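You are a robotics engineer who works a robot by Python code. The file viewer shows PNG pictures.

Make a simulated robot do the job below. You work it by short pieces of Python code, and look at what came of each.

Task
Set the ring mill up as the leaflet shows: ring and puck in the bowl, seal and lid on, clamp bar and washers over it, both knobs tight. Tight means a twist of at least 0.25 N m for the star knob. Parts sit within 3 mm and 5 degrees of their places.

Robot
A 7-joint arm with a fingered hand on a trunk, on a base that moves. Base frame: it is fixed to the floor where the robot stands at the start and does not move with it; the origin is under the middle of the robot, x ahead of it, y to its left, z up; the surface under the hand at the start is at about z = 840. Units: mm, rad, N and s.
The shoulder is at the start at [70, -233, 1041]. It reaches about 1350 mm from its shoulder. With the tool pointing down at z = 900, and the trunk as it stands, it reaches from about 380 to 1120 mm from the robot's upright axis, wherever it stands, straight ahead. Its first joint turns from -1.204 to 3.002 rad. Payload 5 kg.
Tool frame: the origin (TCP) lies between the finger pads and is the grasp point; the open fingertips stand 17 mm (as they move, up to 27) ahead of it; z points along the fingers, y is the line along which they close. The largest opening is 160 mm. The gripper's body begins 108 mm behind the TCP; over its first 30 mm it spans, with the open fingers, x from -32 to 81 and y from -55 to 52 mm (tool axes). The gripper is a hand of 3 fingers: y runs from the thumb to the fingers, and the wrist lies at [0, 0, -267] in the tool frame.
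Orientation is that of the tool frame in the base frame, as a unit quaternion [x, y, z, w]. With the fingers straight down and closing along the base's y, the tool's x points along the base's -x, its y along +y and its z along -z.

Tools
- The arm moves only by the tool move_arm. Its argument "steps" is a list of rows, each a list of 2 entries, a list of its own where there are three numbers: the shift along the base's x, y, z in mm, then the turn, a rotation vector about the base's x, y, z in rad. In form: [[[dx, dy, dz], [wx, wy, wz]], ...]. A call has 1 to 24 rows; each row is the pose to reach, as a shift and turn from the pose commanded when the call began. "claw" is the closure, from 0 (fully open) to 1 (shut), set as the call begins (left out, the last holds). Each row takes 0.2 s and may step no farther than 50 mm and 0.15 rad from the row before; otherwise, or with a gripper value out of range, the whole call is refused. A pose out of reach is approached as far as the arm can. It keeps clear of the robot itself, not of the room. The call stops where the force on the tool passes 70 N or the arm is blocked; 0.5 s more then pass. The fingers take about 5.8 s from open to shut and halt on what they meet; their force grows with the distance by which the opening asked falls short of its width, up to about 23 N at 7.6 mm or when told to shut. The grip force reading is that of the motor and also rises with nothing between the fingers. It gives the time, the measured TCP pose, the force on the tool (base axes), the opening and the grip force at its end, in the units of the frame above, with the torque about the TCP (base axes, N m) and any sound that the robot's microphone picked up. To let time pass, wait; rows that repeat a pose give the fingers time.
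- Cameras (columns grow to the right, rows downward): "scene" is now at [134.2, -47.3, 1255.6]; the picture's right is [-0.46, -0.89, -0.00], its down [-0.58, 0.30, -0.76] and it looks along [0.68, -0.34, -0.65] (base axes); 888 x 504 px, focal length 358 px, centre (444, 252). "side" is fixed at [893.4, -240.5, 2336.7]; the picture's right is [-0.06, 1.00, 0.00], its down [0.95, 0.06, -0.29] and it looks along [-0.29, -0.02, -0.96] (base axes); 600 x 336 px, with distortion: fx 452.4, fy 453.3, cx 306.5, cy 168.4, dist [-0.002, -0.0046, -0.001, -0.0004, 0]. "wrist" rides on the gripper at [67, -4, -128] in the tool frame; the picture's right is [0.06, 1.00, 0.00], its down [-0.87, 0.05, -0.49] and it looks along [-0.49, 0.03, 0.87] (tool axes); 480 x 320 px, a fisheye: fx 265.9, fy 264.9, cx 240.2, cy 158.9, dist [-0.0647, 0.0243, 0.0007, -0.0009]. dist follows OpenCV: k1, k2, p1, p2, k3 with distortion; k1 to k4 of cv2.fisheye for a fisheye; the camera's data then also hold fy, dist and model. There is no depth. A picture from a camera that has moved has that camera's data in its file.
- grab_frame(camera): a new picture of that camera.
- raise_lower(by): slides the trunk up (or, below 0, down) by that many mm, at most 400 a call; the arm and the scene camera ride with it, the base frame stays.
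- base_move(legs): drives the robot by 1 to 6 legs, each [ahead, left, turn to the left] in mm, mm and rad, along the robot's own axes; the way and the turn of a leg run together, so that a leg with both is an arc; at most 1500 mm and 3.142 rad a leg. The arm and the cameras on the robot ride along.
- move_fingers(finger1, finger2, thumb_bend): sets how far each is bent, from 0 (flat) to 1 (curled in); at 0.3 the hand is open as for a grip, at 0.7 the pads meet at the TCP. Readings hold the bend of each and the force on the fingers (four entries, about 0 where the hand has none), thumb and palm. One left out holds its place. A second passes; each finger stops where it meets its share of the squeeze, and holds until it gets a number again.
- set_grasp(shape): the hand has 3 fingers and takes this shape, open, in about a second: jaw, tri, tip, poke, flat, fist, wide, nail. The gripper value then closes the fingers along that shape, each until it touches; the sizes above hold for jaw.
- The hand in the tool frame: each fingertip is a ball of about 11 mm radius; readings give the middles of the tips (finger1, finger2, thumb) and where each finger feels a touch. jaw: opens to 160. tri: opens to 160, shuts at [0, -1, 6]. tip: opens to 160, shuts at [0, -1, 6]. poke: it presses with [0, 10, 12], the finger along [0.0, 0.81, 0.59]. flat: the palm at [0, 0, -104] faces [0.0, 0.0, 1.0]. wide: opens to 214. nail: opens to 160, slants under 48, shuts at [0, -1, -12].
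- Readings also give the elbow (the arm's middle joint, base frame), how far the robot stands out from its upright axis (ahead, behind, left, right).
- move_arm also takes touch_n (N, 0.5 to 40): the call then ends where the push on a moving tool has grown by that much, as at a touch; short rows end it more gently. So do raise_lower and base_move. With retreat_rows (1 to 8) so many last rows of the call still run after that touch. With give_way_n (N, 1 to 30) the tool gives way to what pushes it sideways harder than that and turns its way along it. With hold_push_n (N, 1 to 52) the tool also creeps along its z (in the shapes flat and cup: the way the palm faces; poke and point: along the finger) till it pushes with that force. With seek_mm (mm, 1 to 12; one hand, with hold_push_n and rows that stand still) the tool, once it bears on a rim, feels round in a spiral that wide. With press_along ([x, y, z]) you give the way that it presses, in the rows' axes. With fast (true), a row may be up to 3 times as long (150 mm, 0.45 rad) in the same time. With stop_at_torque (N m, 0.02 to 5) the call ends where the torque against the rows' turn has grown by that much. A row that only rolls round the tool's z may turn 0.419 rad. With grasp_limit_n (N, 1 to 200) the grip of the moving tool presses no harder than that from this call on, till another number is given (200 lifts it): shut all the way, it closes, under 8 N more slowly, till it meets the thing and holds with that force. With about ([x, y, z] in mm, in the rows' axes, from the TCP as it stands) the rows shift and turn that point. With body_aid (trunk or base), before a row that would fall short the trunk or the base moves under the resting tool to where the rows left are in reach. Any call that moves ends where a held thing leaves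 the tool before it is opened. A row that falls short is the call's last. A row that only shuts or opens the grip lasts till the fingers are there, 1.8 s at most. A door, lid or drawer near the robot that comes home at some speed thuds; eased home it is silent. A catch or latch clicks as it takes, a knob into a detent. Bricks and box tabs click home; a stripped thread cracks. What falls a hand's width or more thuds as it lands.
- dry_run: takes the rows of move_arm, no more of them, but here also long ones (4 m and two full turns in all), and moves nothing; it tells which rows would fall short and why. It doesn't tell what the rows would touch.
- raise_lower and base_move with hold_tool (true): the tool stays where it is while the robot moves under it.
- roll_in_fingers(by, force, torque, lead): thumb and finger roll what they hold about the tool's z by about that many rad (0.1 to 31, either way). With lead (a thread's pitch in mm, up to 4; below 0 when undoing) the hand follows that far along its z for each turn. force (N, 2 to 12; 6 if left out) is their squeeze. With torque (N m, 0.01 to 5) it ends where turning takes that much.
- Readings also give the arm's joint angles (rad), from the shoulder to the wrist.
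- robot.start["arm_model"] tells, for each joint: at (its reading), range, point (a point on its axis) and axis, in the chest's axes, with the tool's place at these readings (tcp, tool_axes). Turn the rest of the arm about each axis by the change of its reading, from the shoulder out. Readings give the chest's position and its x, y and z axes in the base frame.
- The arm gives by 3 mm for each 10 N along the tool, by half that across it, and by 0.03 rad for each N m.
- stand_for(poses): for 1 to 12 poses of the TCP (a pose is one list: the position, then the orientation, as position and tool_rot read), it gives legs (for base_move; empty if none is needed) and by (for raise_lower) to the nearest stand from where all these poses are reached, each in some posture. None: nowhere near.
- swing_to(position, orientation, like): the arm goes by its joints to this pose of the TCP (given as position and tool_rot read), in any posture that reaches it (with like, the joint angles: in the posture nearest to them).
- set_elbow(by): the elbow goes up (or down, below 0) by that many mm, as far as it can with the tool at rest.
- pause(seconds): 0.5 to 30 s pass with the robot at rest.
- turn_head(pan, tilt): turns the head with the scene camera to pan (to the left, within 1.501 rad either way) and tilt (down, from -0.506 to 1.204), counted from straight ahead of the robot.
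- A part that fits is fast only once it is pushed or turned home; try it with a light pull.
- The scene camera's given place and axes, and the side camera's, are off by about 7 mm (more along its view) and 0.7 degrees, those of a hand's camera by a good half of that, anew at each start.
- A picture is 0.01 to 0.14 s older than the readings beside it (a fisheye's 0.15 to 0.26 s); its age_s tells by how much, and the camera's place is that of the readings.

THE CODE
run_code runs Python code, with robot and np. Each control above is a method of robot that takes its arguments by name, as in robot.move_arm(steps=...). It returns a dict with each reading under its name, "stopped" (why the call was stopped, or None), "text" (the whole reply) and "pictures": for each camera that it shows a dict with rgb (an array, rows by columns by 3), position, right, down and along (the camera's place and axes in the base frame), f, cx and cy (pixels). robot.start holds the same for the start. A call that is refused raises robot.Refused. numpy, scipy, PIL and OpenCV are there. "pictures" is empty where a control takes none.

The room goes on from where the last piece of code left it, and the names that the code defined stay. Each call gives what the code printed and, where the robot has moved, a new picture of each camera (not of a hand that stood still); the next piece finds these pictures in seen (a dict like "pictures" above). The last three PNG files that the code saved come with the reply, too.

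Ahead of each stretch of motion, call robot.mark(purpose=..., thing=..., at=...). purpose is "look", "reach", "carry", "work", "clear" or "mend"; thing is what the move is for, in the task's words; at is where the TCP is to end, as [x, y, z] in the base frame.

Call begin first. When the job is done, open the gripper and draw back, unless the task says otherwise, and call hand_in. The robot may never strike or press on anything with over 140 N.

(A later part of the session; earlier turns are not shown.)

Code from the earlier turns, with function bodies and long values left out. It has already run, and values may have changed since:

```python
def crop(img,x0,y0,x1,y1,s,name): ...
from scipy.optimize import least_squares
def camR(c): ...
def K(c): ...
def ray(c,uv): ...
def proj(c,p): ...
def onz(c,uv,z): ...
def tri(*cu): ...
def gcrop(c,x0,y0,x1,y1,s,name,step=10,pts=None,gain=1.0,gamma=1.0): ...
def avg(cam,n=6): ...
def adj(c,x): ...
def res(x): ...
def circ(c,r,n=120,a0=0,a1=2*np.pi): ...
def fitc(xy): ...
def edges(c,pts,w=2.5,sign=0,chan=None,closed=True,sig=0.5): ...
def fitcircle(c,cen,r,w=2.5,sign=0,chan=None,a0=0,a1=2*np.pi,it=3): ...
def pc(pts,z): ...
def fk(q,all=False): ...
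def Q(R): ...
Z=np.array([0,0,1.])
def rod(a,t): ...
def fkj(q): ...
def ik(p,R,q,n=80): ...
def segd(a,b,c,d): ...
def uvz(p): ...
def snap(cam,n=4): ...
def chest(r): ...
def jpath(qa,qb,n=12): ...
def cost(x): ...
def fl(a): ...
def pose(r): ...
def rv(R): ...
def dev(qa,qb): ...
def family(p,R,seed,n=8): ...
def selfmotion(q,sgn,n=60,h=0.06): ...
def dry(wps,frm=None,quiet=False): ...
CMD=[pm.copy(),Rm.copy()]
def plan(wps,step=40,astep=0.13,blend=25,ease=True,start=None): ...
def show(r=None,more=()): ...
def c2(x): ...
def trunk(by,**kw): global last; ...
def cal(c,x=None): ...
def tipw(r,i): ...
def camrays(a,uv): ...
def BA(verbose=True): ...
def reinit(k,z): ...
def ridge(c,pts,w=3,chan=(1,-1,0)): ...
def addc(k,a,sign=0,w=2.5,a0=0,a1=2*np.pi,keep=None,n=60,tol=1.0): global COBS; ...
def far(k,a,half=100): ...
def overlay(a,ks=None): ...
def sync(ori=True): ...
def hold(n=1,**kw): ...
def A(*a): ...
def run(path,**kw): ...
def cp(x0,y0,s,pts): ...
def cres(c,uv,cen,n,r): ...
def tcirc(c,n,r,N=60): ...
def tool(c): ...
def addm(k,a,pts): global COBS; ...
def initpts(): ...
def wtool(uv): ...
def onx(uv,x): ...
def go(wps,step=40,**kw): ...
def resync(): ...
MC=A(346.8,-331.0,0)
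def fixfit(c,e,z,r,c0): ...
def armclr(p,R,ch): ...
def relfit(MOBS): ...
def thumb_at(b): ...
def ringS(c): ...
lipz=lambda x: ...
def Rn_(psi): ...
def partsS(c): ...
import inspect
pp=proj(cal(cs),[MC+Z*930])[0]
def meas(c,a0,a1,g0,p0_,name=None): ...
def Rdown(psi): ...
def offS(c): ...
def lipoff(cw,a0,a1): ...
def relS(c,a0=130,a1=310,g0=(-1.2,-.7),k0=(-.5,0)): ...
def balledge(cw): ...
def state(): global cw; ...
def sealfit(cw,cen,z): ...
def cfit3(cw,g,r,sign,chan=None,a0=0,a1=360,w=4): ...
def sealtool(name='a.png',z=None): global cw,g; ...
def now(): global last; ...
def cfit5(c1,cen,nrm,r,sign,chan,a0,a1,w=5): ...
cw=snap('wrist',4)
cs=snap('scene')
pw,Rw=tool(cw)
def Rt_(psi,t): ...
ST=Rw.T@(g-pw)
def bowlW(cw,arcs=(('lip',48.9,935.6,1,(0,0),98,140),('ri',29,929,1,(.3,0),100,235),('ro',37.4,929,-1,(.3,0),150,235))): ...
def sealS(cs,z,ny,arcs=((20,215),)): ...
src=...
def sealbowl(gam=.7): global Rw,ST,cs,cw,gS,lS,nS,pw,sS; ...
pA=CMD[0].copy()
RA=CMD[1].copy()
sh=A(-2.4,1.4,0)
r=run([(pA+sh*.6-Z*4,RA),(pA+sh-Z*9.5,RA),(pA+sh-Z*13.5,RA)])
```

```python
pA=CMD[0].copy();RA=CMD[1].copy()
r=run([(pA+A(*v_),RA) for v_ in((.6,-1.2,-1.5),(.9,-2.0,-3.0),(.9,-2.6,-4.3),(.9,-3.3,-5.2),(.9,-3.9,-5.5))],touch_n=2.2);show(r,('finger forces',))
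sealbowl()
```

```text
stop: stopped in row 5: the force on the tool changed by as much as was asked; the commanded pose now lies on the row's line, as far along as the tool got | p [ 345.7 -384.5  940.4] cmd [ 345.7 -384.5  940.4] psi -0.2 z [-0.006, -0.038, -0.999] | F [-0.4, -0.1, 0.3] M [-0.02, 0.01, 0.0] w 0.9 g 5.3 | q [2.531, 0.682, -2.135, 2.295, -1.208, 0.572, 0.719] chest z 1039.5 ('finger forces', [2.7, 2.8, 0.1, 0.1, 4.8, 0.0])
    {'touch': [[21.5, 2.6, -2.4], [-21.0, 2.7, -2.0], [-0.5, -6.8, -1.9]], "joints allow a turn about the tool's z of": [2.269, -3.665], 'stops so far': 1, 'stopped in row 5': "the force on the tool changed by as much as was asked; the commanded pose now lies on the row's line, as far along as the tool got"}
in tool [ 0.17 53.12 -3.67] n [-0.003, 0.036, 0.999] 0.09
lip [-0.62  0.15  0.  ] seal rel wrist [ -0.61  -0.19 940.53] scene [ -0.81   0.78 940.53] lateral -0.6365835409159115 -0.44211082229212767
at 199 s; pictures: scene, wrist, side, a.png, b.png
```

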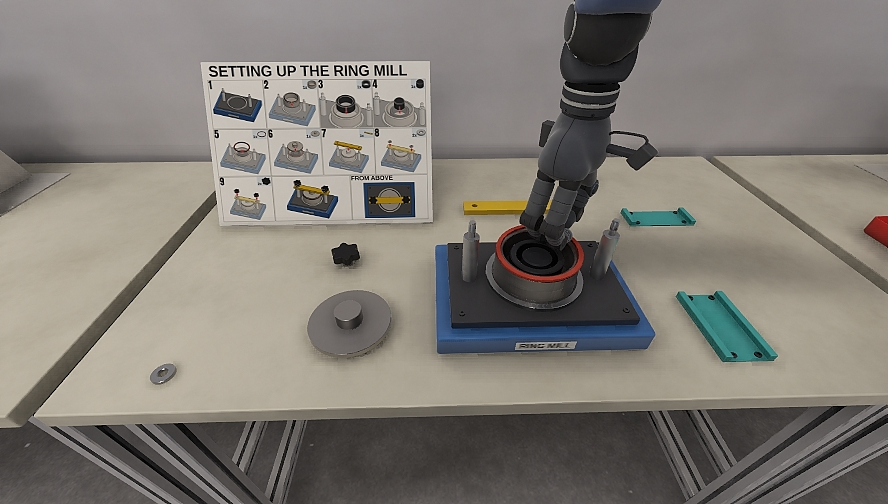

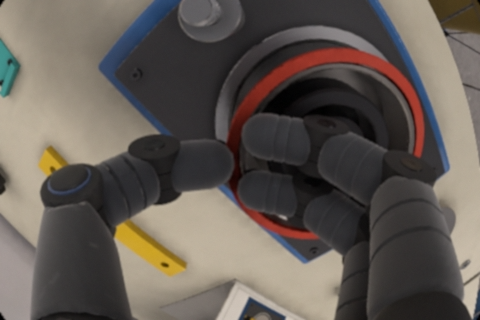

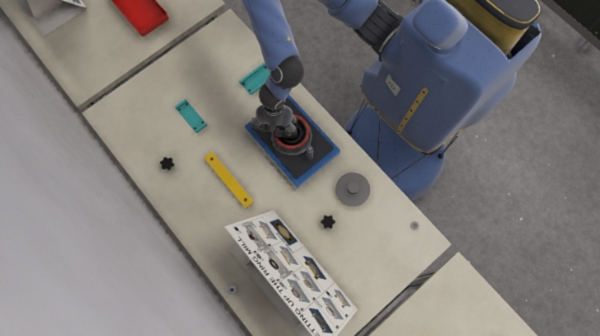

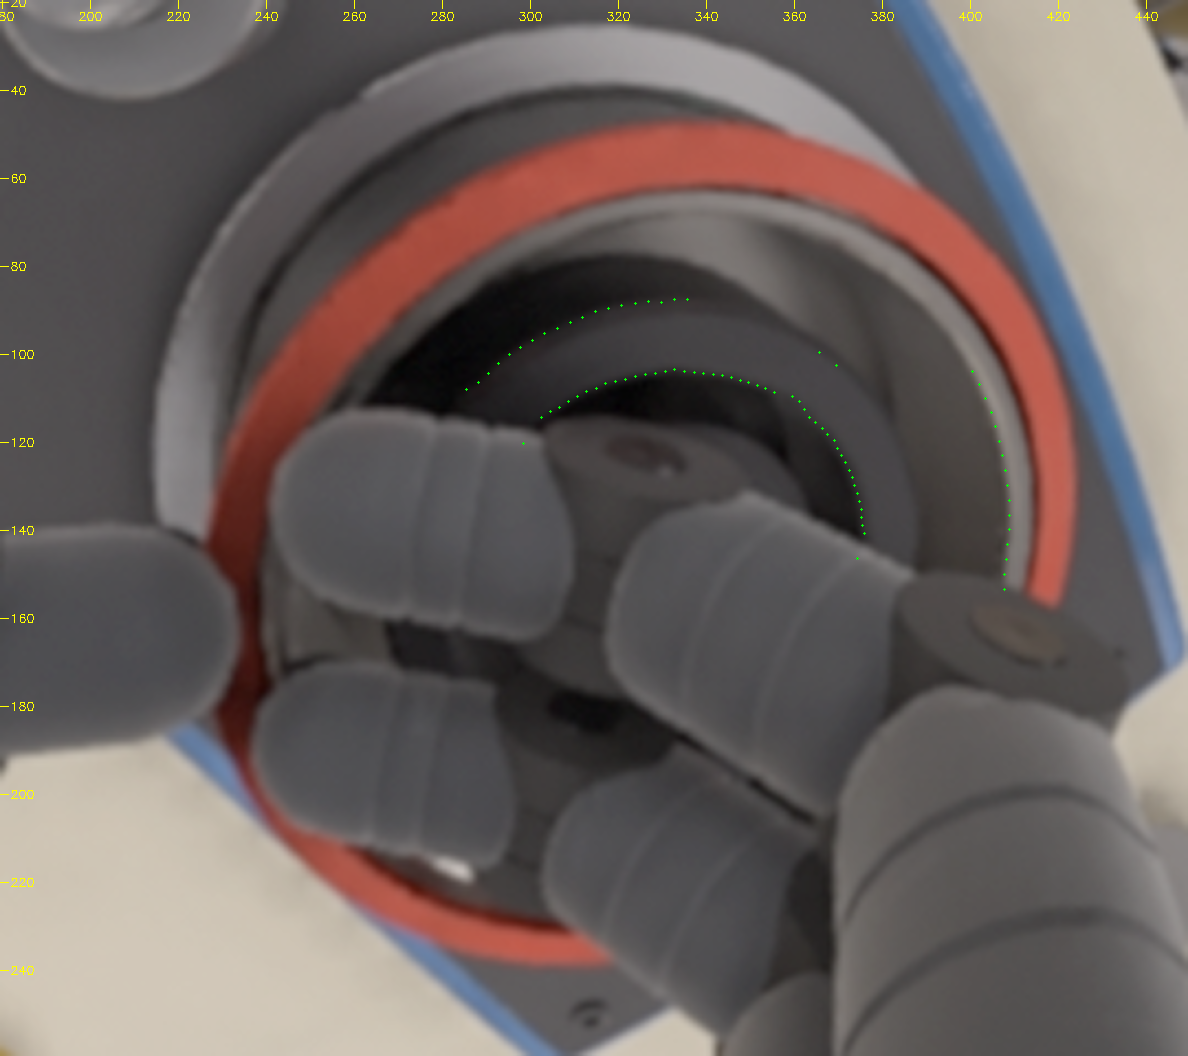

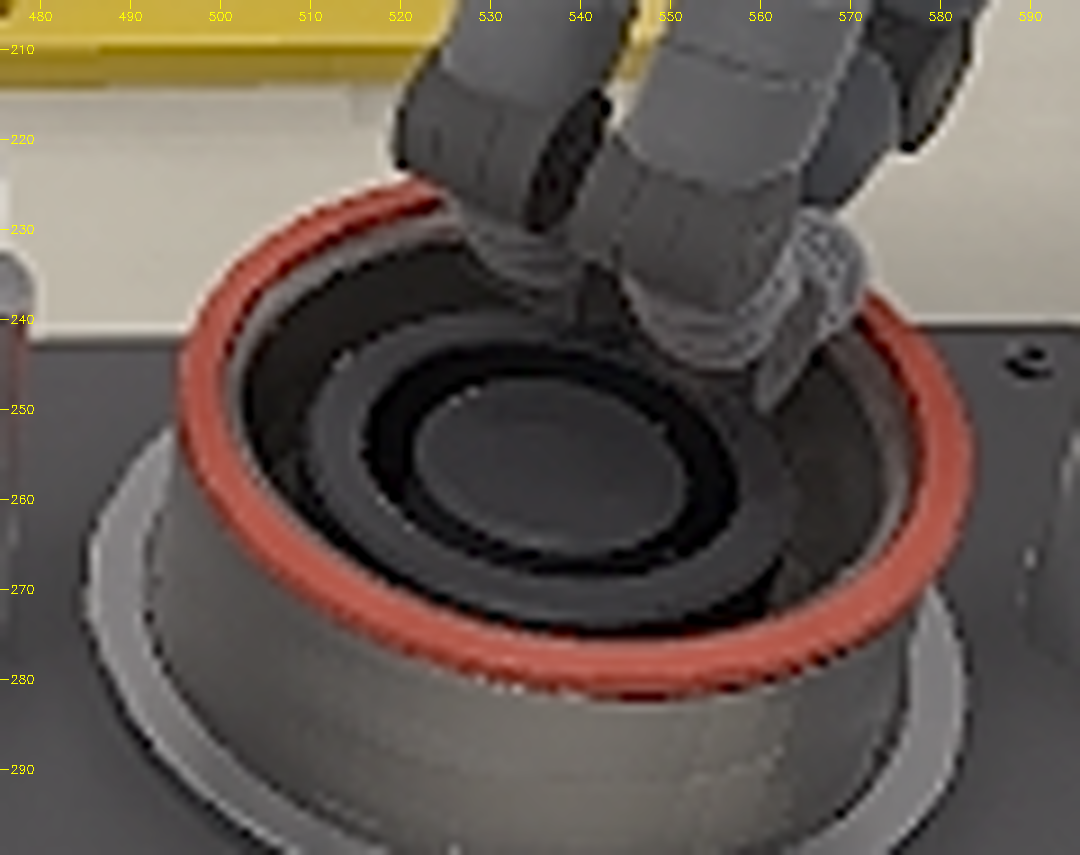

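```python
pA=CMD[0].copy();RA=CMD[1].copy()
r=run([(pA+A(*v_),RA) for v_ in((.3,-.2,-1.3),(.4,-.4,-2.5))]);show(r,('finger forces',))
sealbowl()
```

```text
stop: None | p [ 345.6 -384.8  936.9] cmd [ 346.1 -384.9  937.9] psi -0.2 z [-0.006, -0.038, -0.999] | F [0.1, 1.6, 0.3] M [0.03, 0.01, 0.01] w 0.8 g 6.0 | q [2.527, 0.682, -2.135, 2.297, -1.206, 0.565, 0.721] chest z 1039.5 ('finger forces', [2.5, 3.1, 0.0, 0.1, 4.6, 0.0])
    {'touch': [[20.6, 2.7, -2.1], [-21.0, 3.3, -1.1], [0.9, -6.7, -1.0]], "joints allow a turn about the tool's z of": [2.269, -3.665], 'stops so far': 1}
in tool [ 0.22 52.99 -4.59] n [0.001, 0.018, 1.0] 0.1
lip [ 0.1  -0.61  0.  ] seal rel wrist [ -0.04   0.19 938.42] scene [ -0.53  -0.16 938.42] lateral 0.042949834781520056 -0.5498285652714185
at 200 s; pictures: scene, wrist, side, a.png, b.png
```

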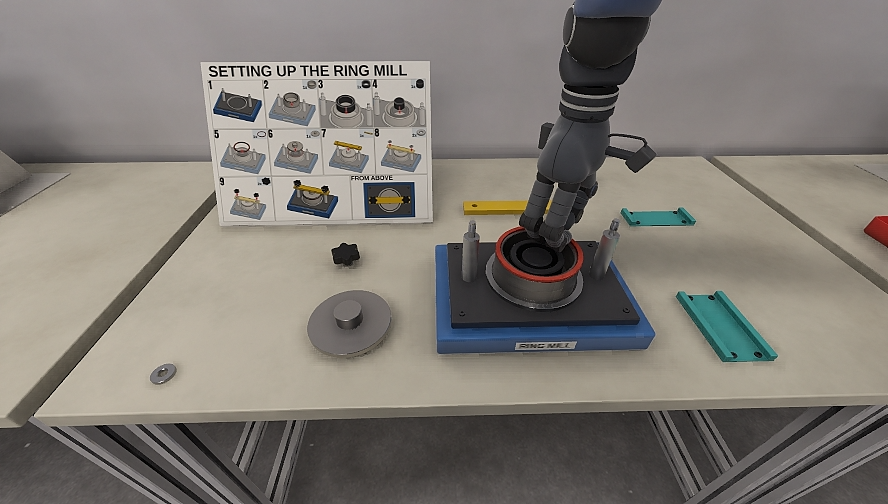

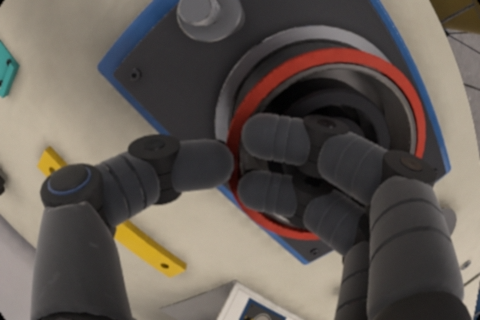

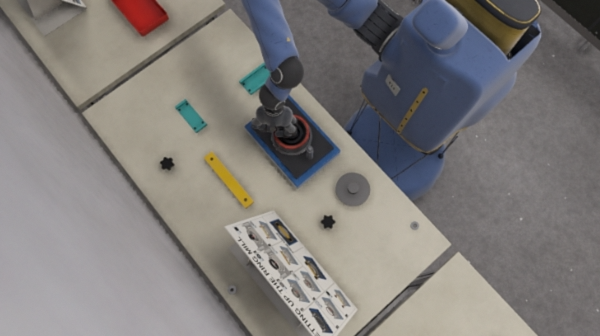

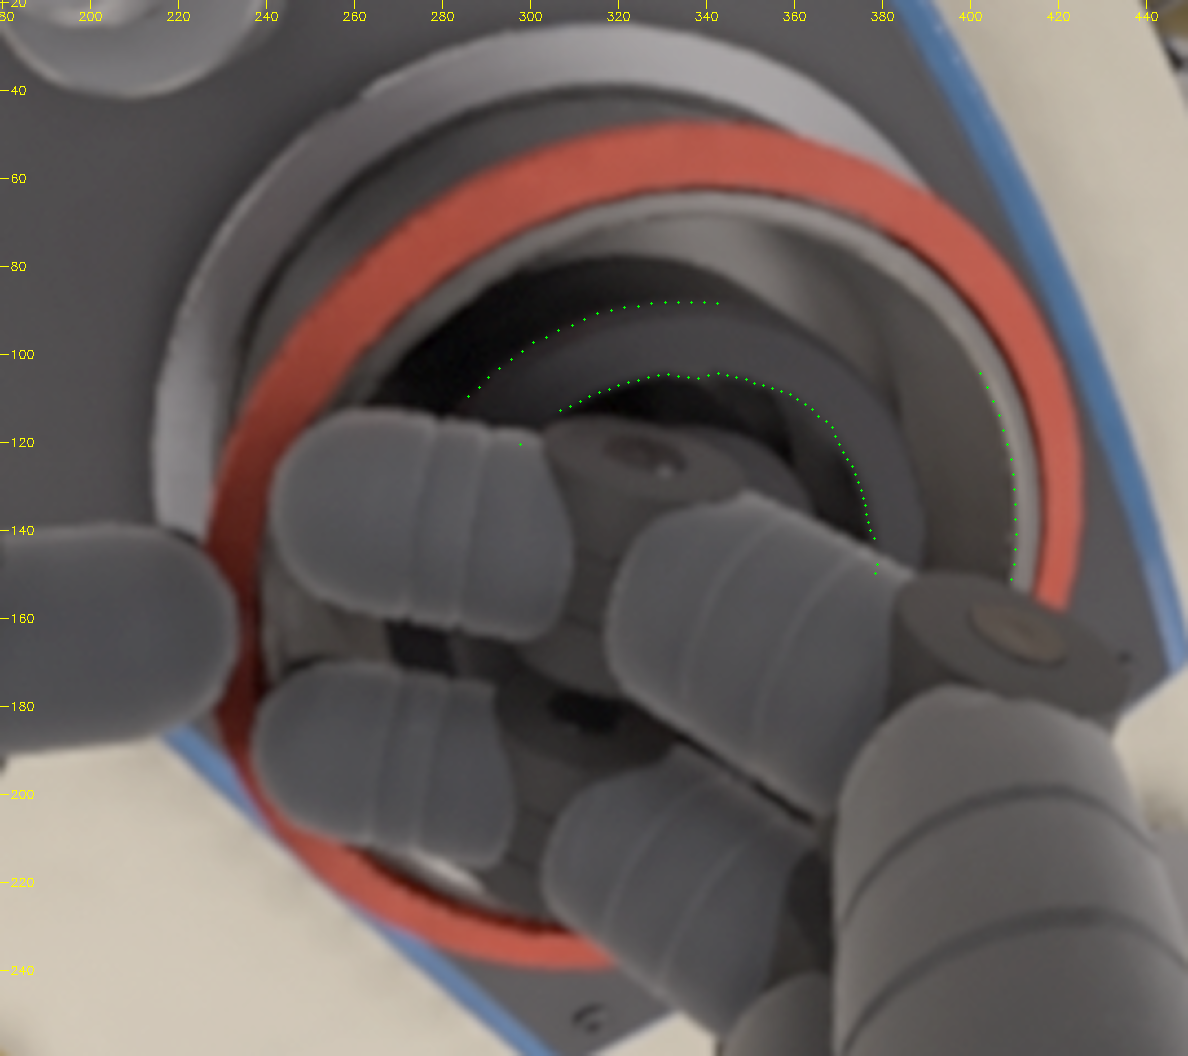

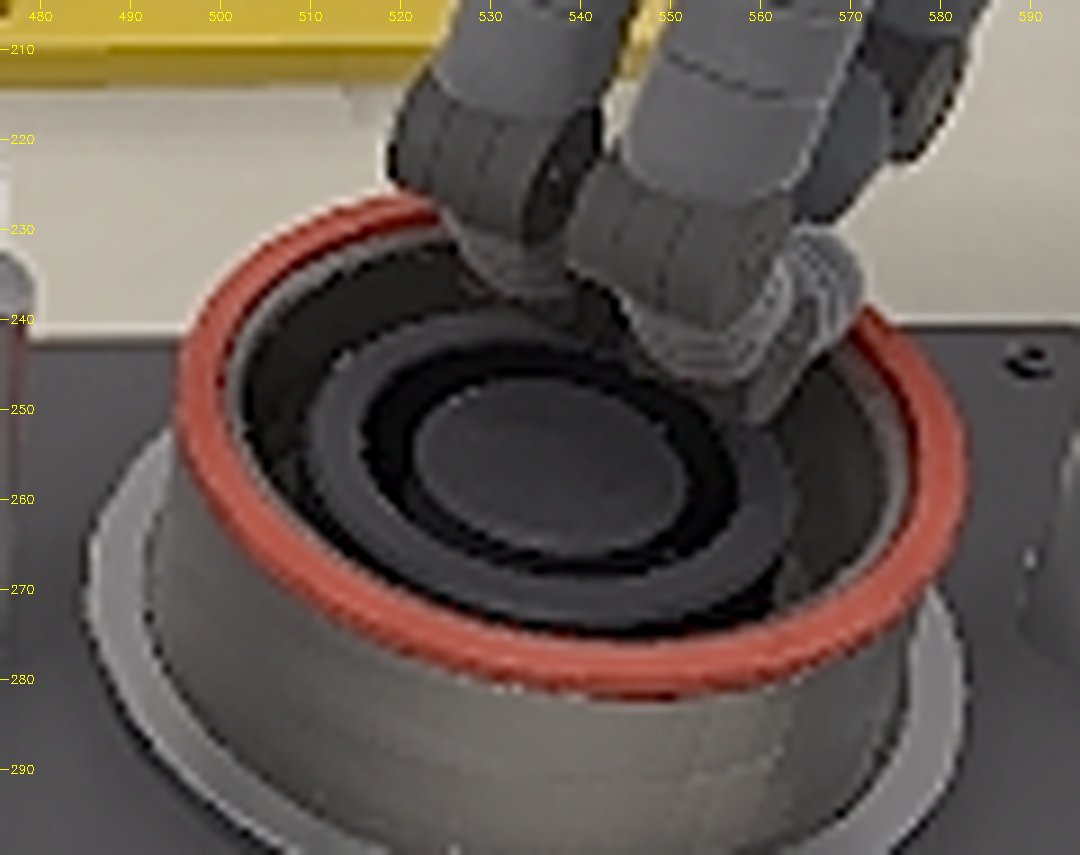

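```python
robot.mark(purpose='clear',thing='seal',at=[346,-385,960])
pA=CMD[0].copy();RA=CMD[1].copy()
r=run([(pA,RA)],claw=0.92);show(r,('finger forces',))
if max(r['finger forces'])<1.0:
    r=run([(pA+Z*k,RA) for k in(3,11,22)]);show(r,('finger forces',))
    ST=ST+A(0,0,23)
sealbowl()
```

```text
stop: None | p [ 345.5 -384.8  936.8] cmd [ 346.1 -384.9  937.9] psi -0.2 z [-0.006, -0.038, -0.999] | F [0.1, -0.1, -0.3] M [0.0, 0.02, 0.04] w 11.6 g 0.1 | q [2.527, 0.682, -2.135, 2.297, -1.206, 0.565, 0.721] chest z 1039.5 ('finger forces', [0.0, 0.1, 0.1, 0.0, 0.1, 0.1])
    {'mean force': [-0.18, -0.02, 0.27], "joints allow a turn about the tool's z of": [2.269, -3.665], 'stops so far': 1}
stop: None | p [ 344.2 -385.5  959.8] cmd [ 346.1 -384.9  959.9] psi -0.2 z [-0.004, -0.038, -0.999] | F [0.4, -0.2, -0.2] M [-0.02, -0.01, -0.02] w 11.8 g 0.0 | q [2.553, 0.684, -2.119, 2.278, -1.23, 0.607, 0.7] chest z 1039.5 ('finger forces', [0.0, 0.0, 0.1, 0.0, 0.0, 0.0])
    {"joints allow a turn about the tool's z of": [2.269, -3.665], 'stops so far': 1}
in tool [-0.37 53.66 15.62] n [-0.022, -0.005, 1.0] 0.09
lip [-0.41  1.07  0.  ] seal rel wrist [ -1.11  -2.16 941.95] scene [ -1.94   4.78 941.95] lateral -1.8671601709780856 0.08055304907647029
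at 203 s; pictures: scene, wrist, side, a.png, b.png
```

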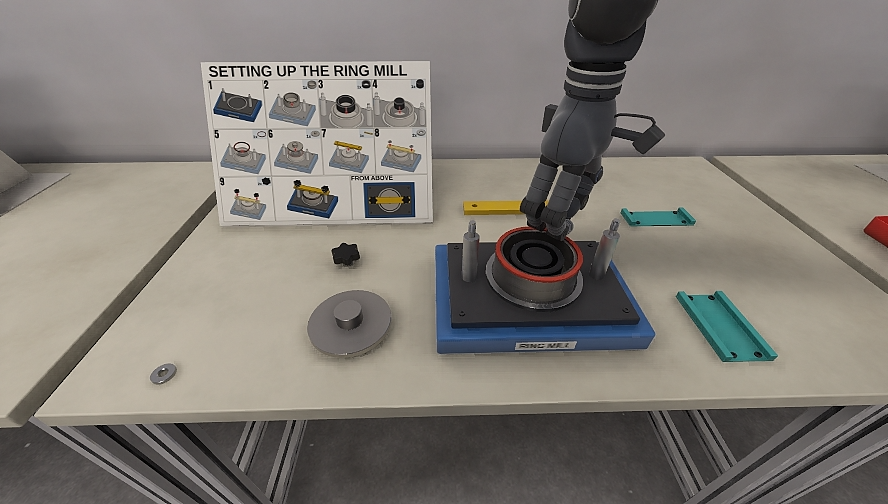

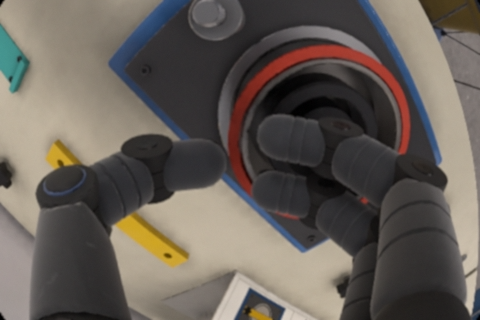

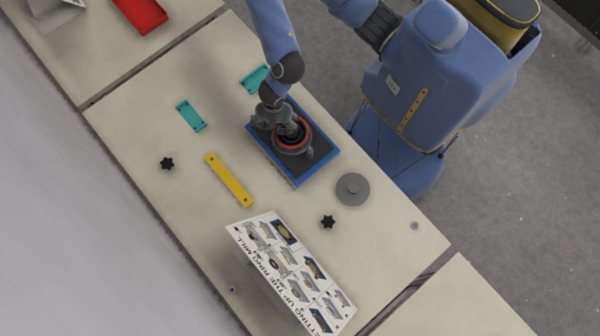

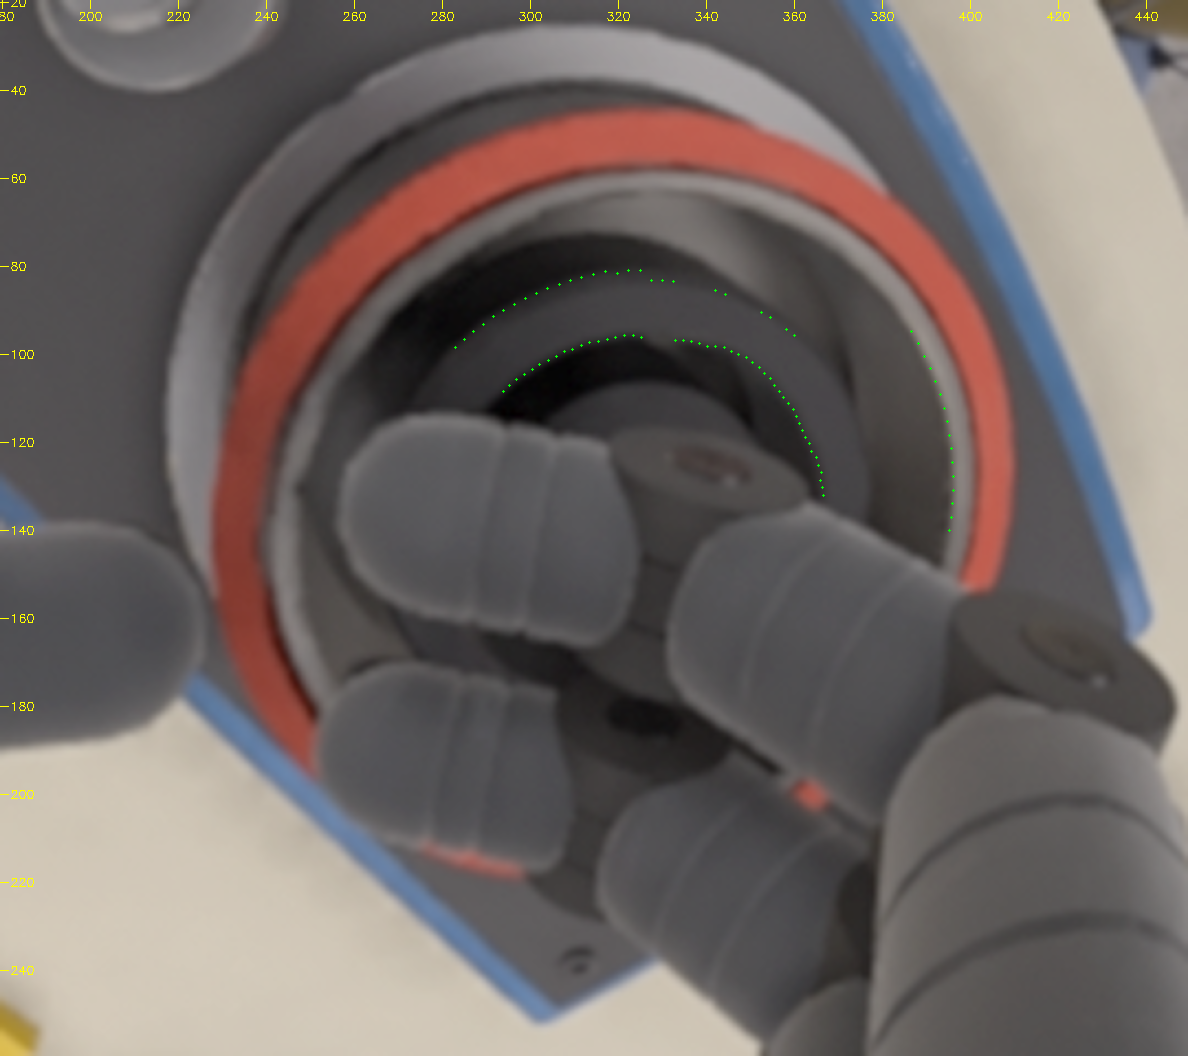

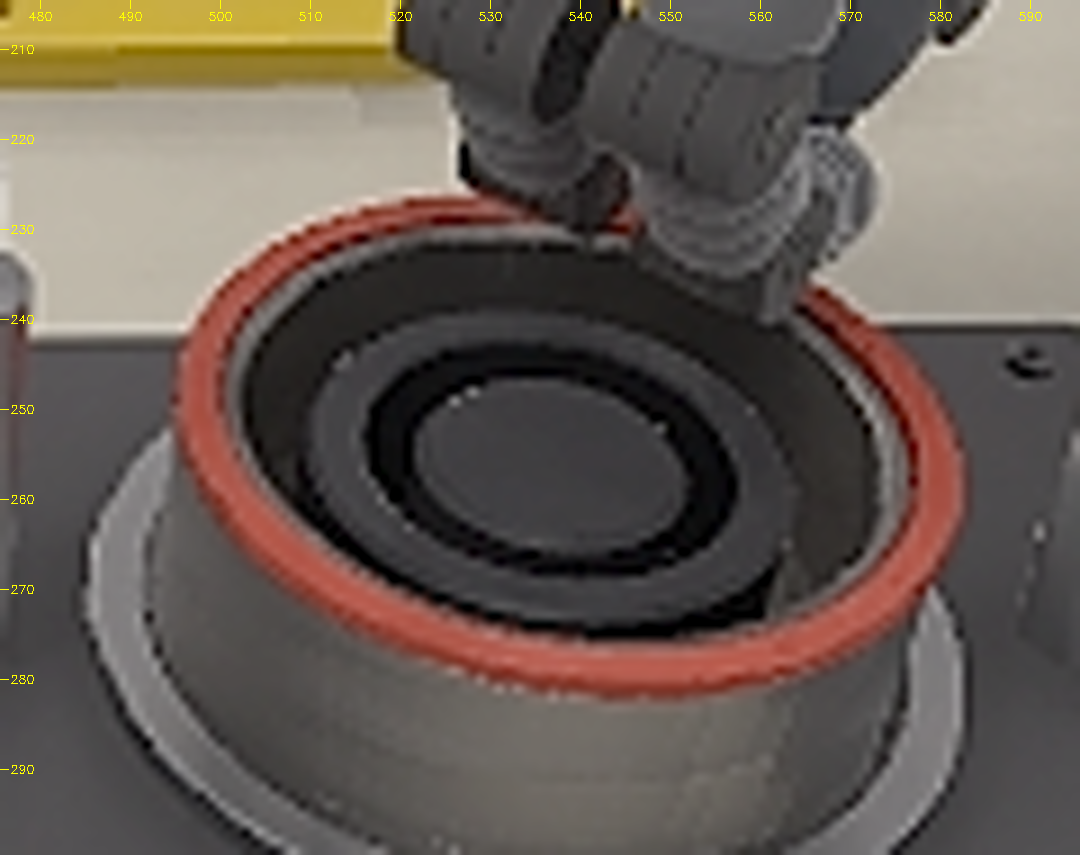

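```python
robot.mark(purpose='reach',thing='lid',at=[508.5,-112.8,871])
r=go([(A(352,-376,1015),Rt_(0,1)),(A(385,-333,1042),Rdown(0))],step=30,blend=14);show(r)
last=robot.set_grasp(shape='jaw')
cs=snap('scene',6);cw=snap('wrist',6);CS_seal=cs;CW_seal2=cw
l,e=lipoff(cw,0,360);g,er,e2=cfit3(cw,l+Z*937,59.3,-1,[1,-.6,-.6]);print(g-l,er)
print(sealS(cs,936.5,0,((0,360),)),sealS(cs,938,0,((0,360),)));print(meas(cw,0,360,(0,0),(0,.8)))
gcrop(cw,160,0,320,130,7,'a.png',gamma=.7);gcrop(cs,pp[0]-55,pp[1]-38,pp[0]+55,pp[1]+40,10,'b.png',gamma=.7)
gcrop(cs,298,280,402,368,10,'c.png',gamma=.8)
```

```text
stop: None | p [ 385.8 -332.2 1040.4] cmd [ 385. -333. 1042.] psi 0.1 z [-0.002, 0.002, -1.0] | F [0.7, -0.6, -0.2] M [0.02, 0.04, 0.0] w 11.9 g 0.2 | q [2.609, 0.586, -2.023, 2.178, -1.234, 0.787, 0.737] chest z 1039.7
    {"joints allow a turn about the tool's z of": [2.269, -3.84], 'stops so far': 1}
[  0.53  -0.65 937.59] 0.10217218972755404
[  0.04  -1.07 936.5 ] [ -0.66   0.44 938.  ]
{'lip': array([-0.66,  0.24]), 'ri': (array([ 0.7 , -0.05]), array([ 0.69, -0.05]), np.float64(29.02)), 'ro': (array([0.37, 0.05]), array([0.48, 0.08]), np.float64(37.17)), 'pk': (array([0.04, 0.7 ]), array([0.27, 0.87]), np.float64(19.82))}
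at 205 s; pictures: scene, wrist, side, a.png, b.png, c.png
```

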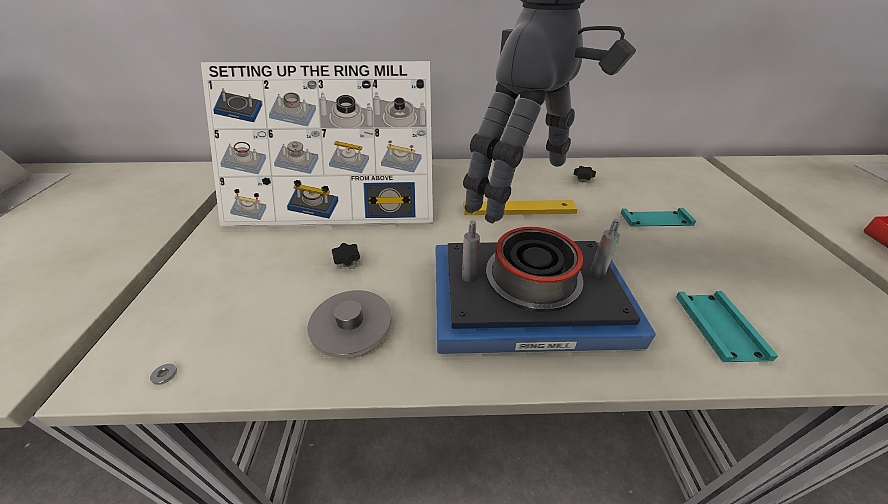

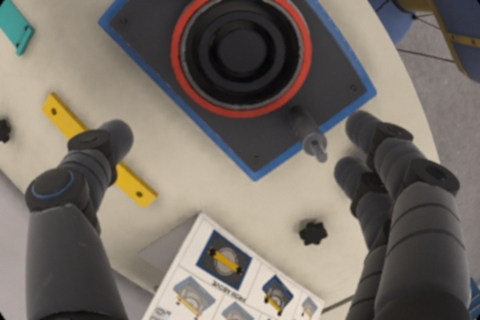

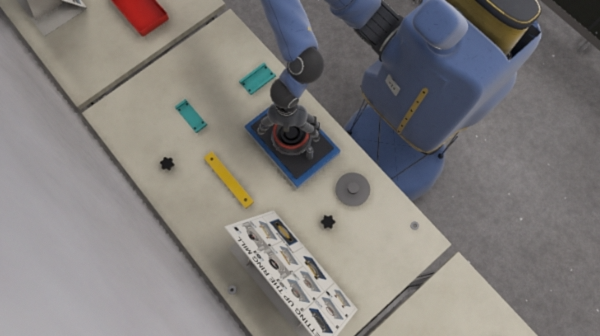

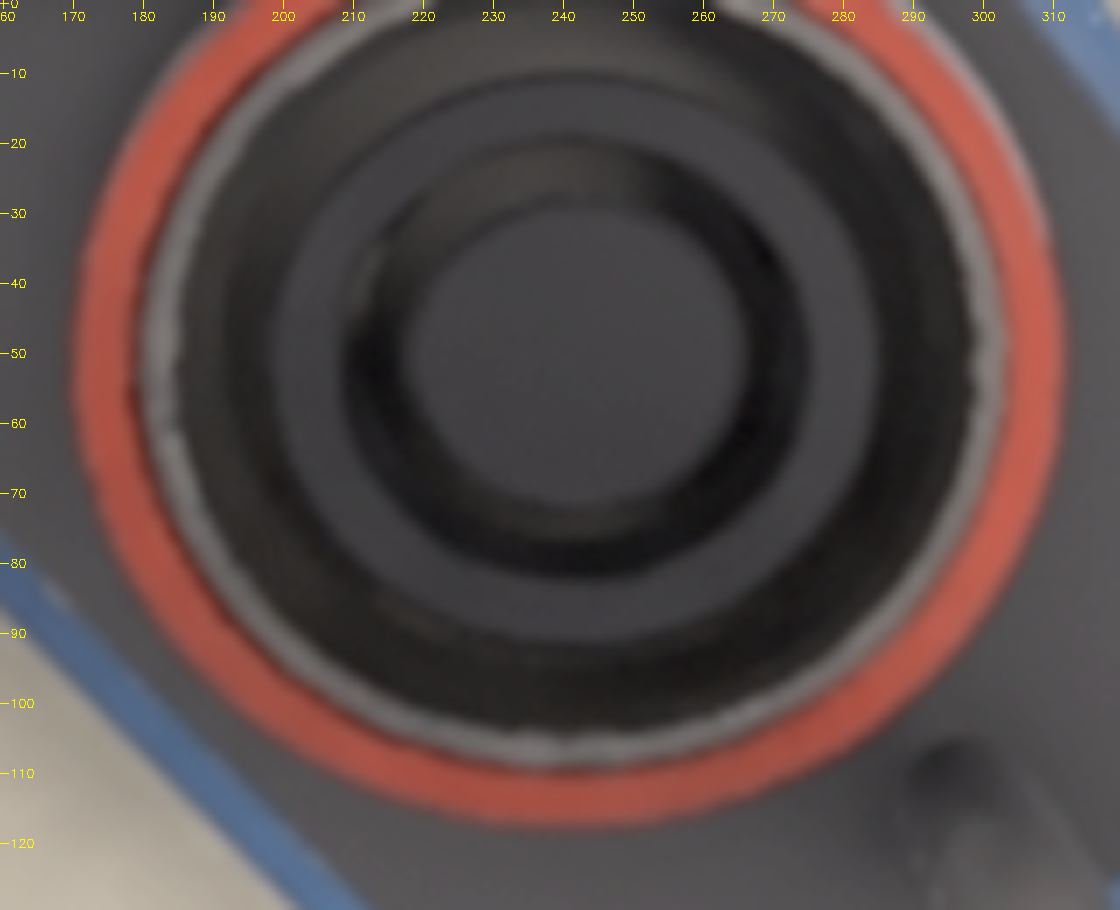

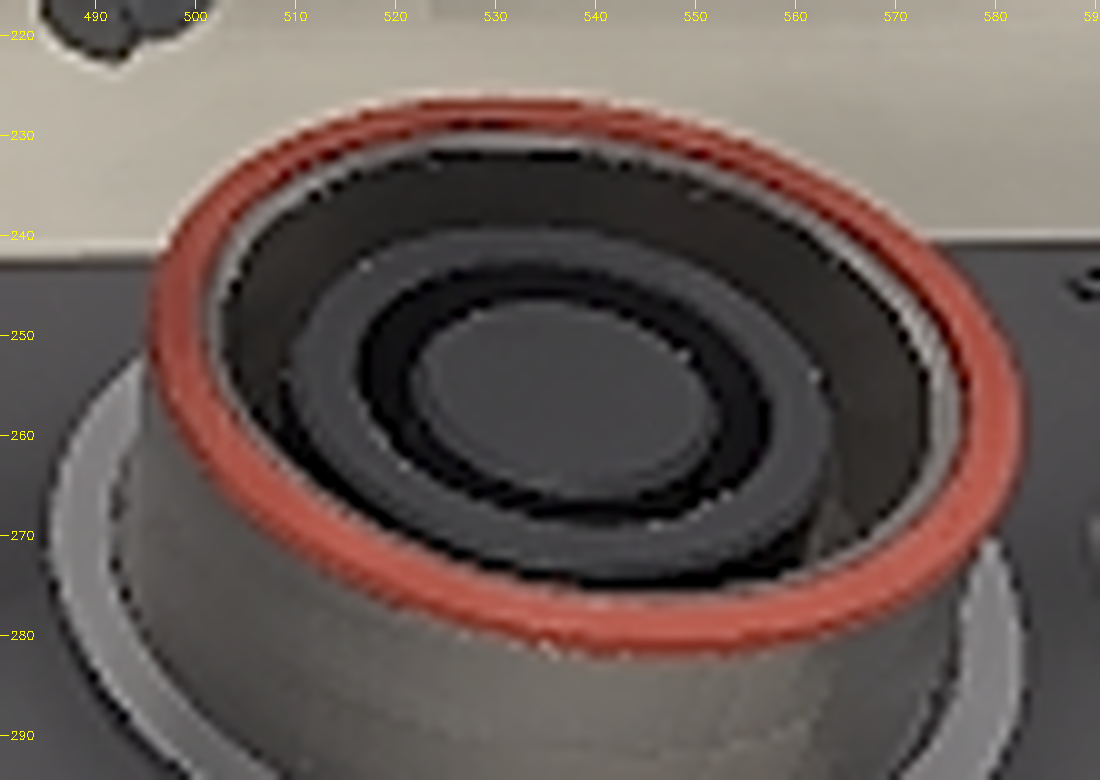

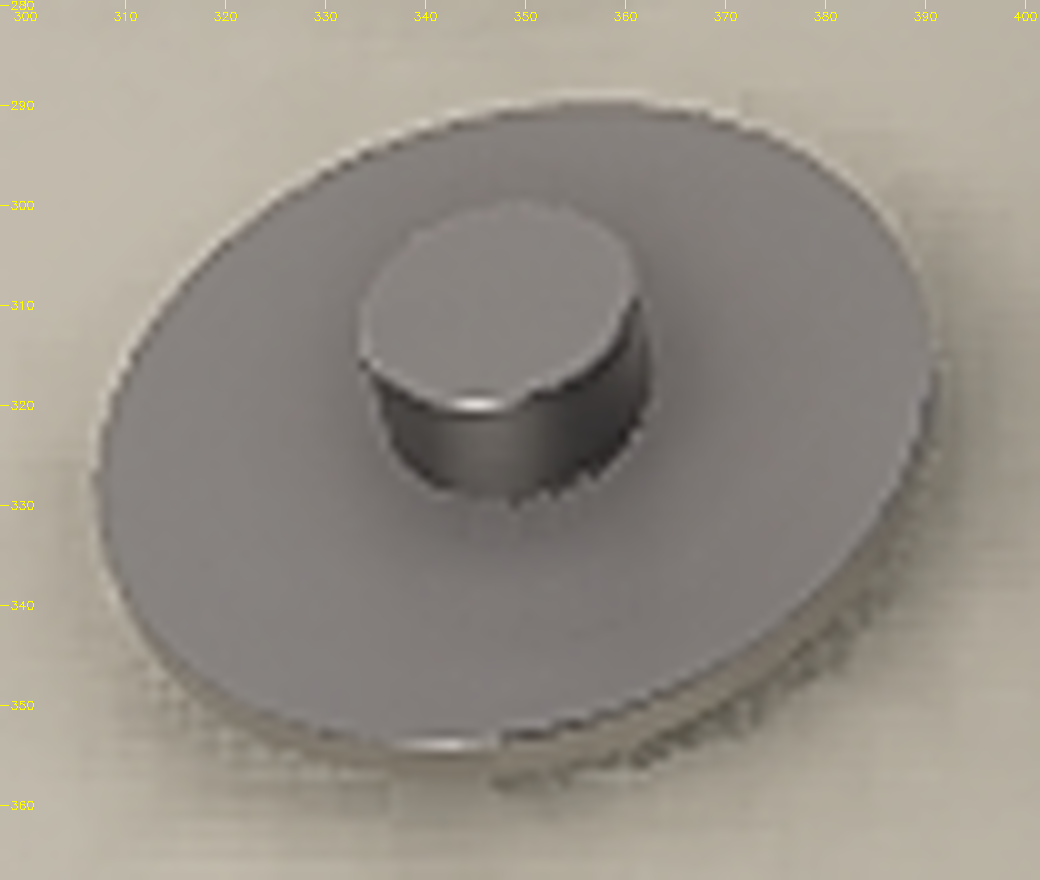

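```python
LD=A(508.7,-112.8,0)
r=go([(A(440,-230,1038),Rdown(0)),(LD+A(-8,-14,985),Rdown(0)),(LD+A(0,-2,905),Rdown(0))],step=28,blend=28,claw=.63,grasp_limit_n=200);show(r,('fingertips',))
cw=snap('wrist',5);pw,Rw=tool(cw)
g,er,e=cfit3(cw,LD+Z*852.7,58.9,1,None,w=5);print(g,er,Rw.T@(g-pw))
gcrop(cw,130,0,350,210,5,'a.png',step=20,pts=e)
```

```text
stop: None | p [ 508.6 -115.3  906.6] cmd [ 508.7 -114.8  905. ] psi 0.1 z [0.004, -0.002, -1.0] | F [-0.4, 0.3, 0.2] M [0.03, -0.02, 0.0] w 59.2 g 0.0 | q [2.365, 0.183, -1.833, 2.21, -0.997, 0.55, 1.299] chest z 1039.6 ('fingertips', [[15.7, 40.4, 6.0], [-15.3, 40.9, 6.3], [0.1, -41.0, 3.9]])
    {"joints allow a turn about the tool's z of": [1.745, -4.363], 'stops so far': 1}
[ 509.17 -113.34  851.54] 0.13761642440131538 [-1.01  1.95 54.61]
at 209 s; pictures: scene, wrist, side, a.png
```

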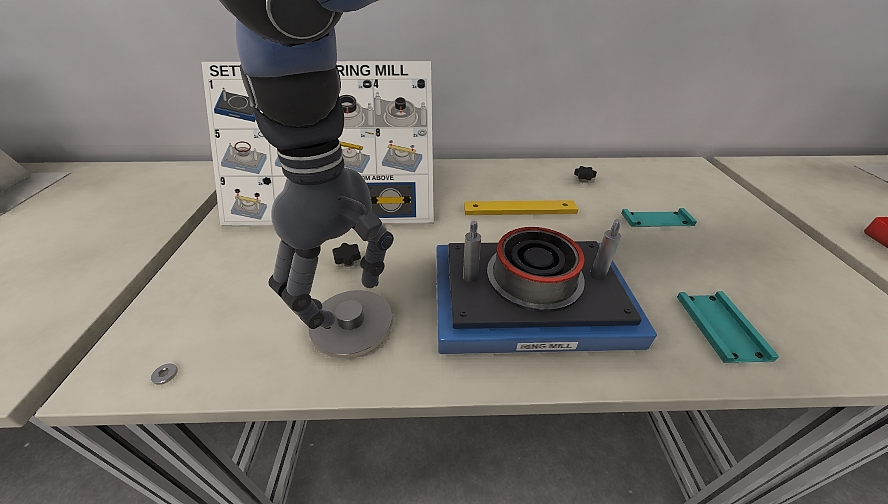

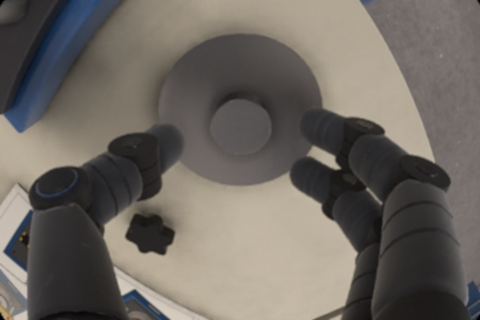

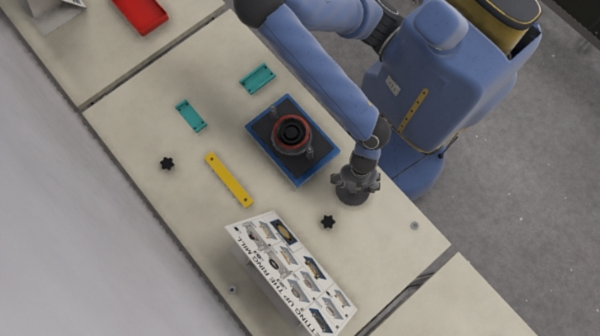

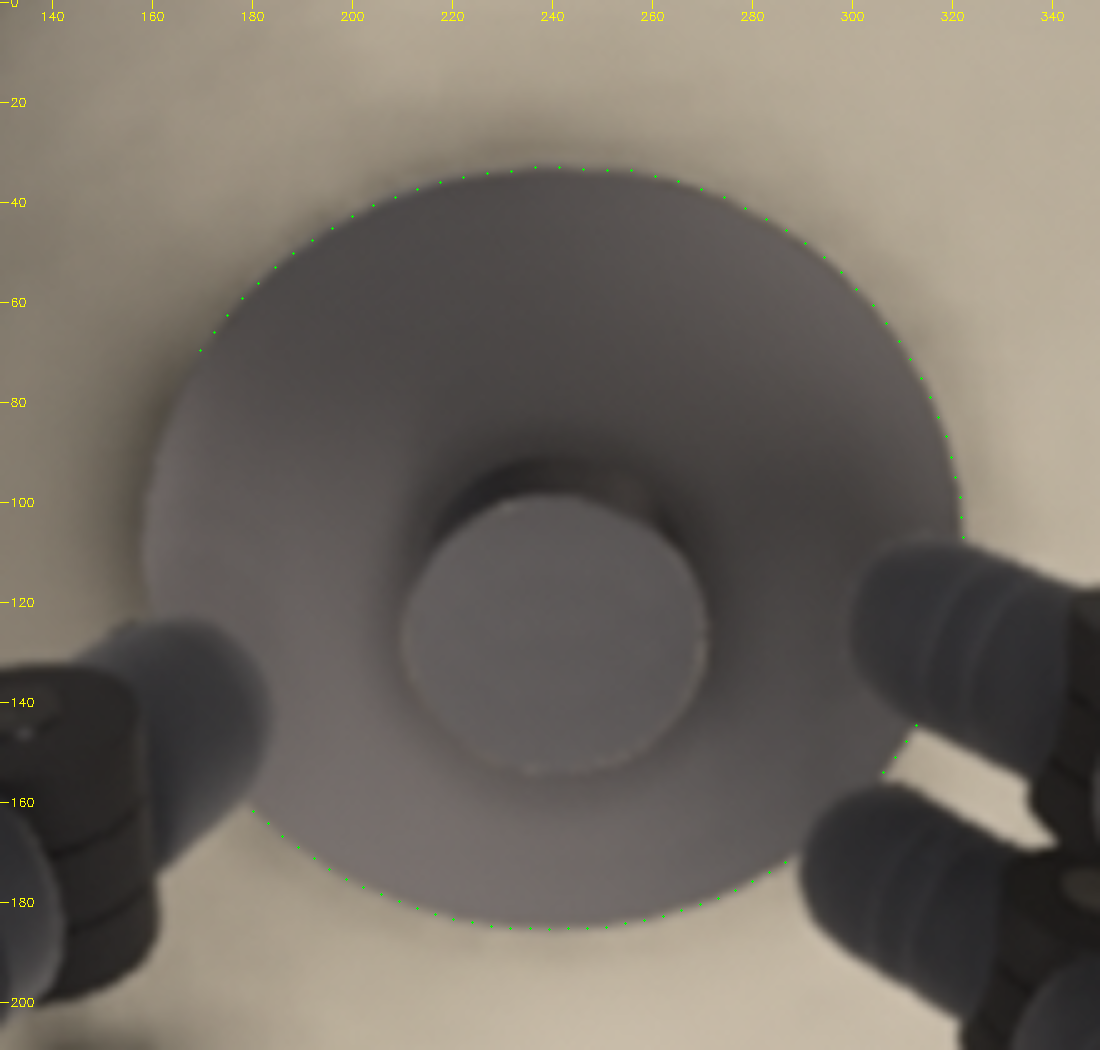

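```python
CW_lid=cw
pA=CMD[0].copy();RA=CMD[1].copy();sh=A(*(g-pw)[:2],0)-A(0,2,0)
r=run([(pA+sh*.6-Z*8,RA),(pA+sh-Z*19,RA),(pA+sh-Z*27,RA),(pA+sh-Z*31,RA),(pA+sh-Z*33,RA)],touch_n=3);show(r,('finger forces',))
if abs(r['position'][2]-872)<3.5:
    r=hold(1,claw=1);show(r,('finger forces','fingertips'))
cw=snap('wrist',4);pw,Rw=tool(cw)
g,er,e=cfit3(cw,g,58.9,1,None,w=5);print(g,er,Rw.T@(g-pw))
```

```text
stop: None | p [ 509.5 -114.7  872.8] cmd [ 510.   -114.93  872.  ] psi 0.1 z [0.004, -0.002, -1.0] | F [0.3, 0.0, 0.0] M [0.01, 0.02, 0.01] w 59.2 g 0.1 | q [2.318, 0.166, -1.854, 2.225, -0.993, 0.483, 1.309] chest z 1039.6 ('finger forces', [0.0, 0.0, 0.0, 0.1, 0.1, 0.1])
    {"joints allow a turn about the tool's z of": [1.745, -4.363], 'stops so far': 1}
stop: None | p [ 509.7 -115.   872.6] cmd [ 510.   -114.93  872.  ] psi 0.1 z [0.004, -0.002, -1.0] | F [0.6, -1.5, -0.1] M [0.01, 0.0, -0.01] w 30.3 g 20.9 | q [2.318, 0.166, -1.854, 2.225, -0.993, 0.483, 1.307] chest z 1039.6 ('finger forces', [7.0, 6.2, 0.0, 0.0, 15.7, 0.1]) ('fingertips', [[15.3, 25.2, 6.3], [-15.6, 24.5, 6.1], [0.9, -26.1, 3.8]])
    {'mean force': [0.06, -0.42, 0.23], 'touch': [[10.5, 18.0, 5.9], [-9.1, 17.8, 6.3], [0.8, -16.8, 4.5]], "joints allow a turn about the tool's z of": [1.745, -4.363], 'stops so far': 1}
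[ 509.27 -112.05  850.92] 0.13352651913419322 [ 0.67  3.44 20.75]
at 213 s; pictures: scene, wrist, side
```

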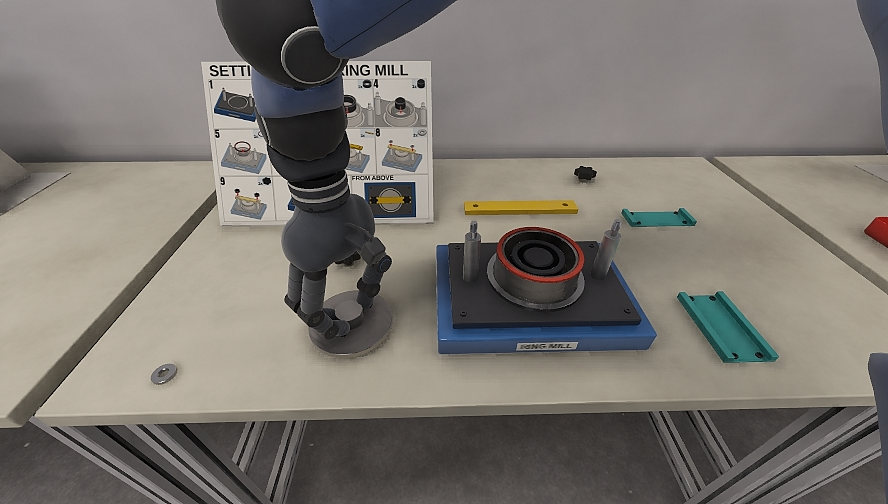

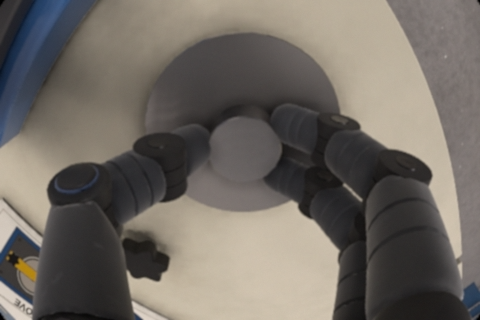

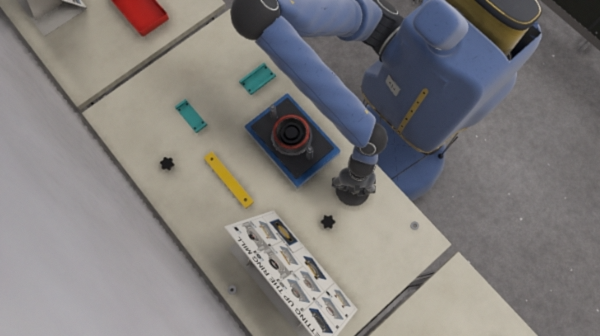

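```python
CW_lid2=cw;LT_=Rw.T@(g-pw)
robot.mark(purpose='carry',thing='lid',at=[346.8,-334.4,964])
pA=CMD[0].copy();RA=CMD[1].copy()
r=run([(pA+Z*k,RA) for k in(3,9,18,29,38)]);show(r,('finger forces','fingertips'))
cw=snap('wrist',4);pw,Rw=tool(cw)
g,er,e=cfit3(cw,pw+Rw@LT_,58.9,1,None,w=5);print(g,er,Rw.T@(g-pw))
gcrop(cw,130,10,360,230,5,'a.png',step=20,pts=e)
```

```text
stop: None | p [ 511.6 -116.5  910.4] cmd [ 510.   -114.93  910.  ] psi 0.1 z [0.004, -0.002, -1.0] | F [-0.4, 0.3, -10.7] M [0.0, -0.01, 0.0] w 28.6 g 23.1 | q [2.365, 0.185, -1.826, 2.203, -1.007, 0.557, 1.29] chest z 1039.2 ('finger forces', [9.2, 9.3, 0.1, 0.1, 18.0, 0.1]) ('fingertips', [[15.3, 25.2, 6.3], [-15.6, 24.5, 6.1], [-0.1, -24.8, 3.9]])
    {'touch': [[10.6, 18.3, 6.3], [-9.4, 17.6, 6.2], [1.4, -16.1, 4.0]], "joints allow a turn about the tool's z of": [1.745, -4.363], 'stops so far': 1}
[ 509.97 -112.85  887.3 ] 0.18817703272654285 [ 1.    3.64 21.95]
at 214 s; pictures: scene, wrist, side, a.png
```

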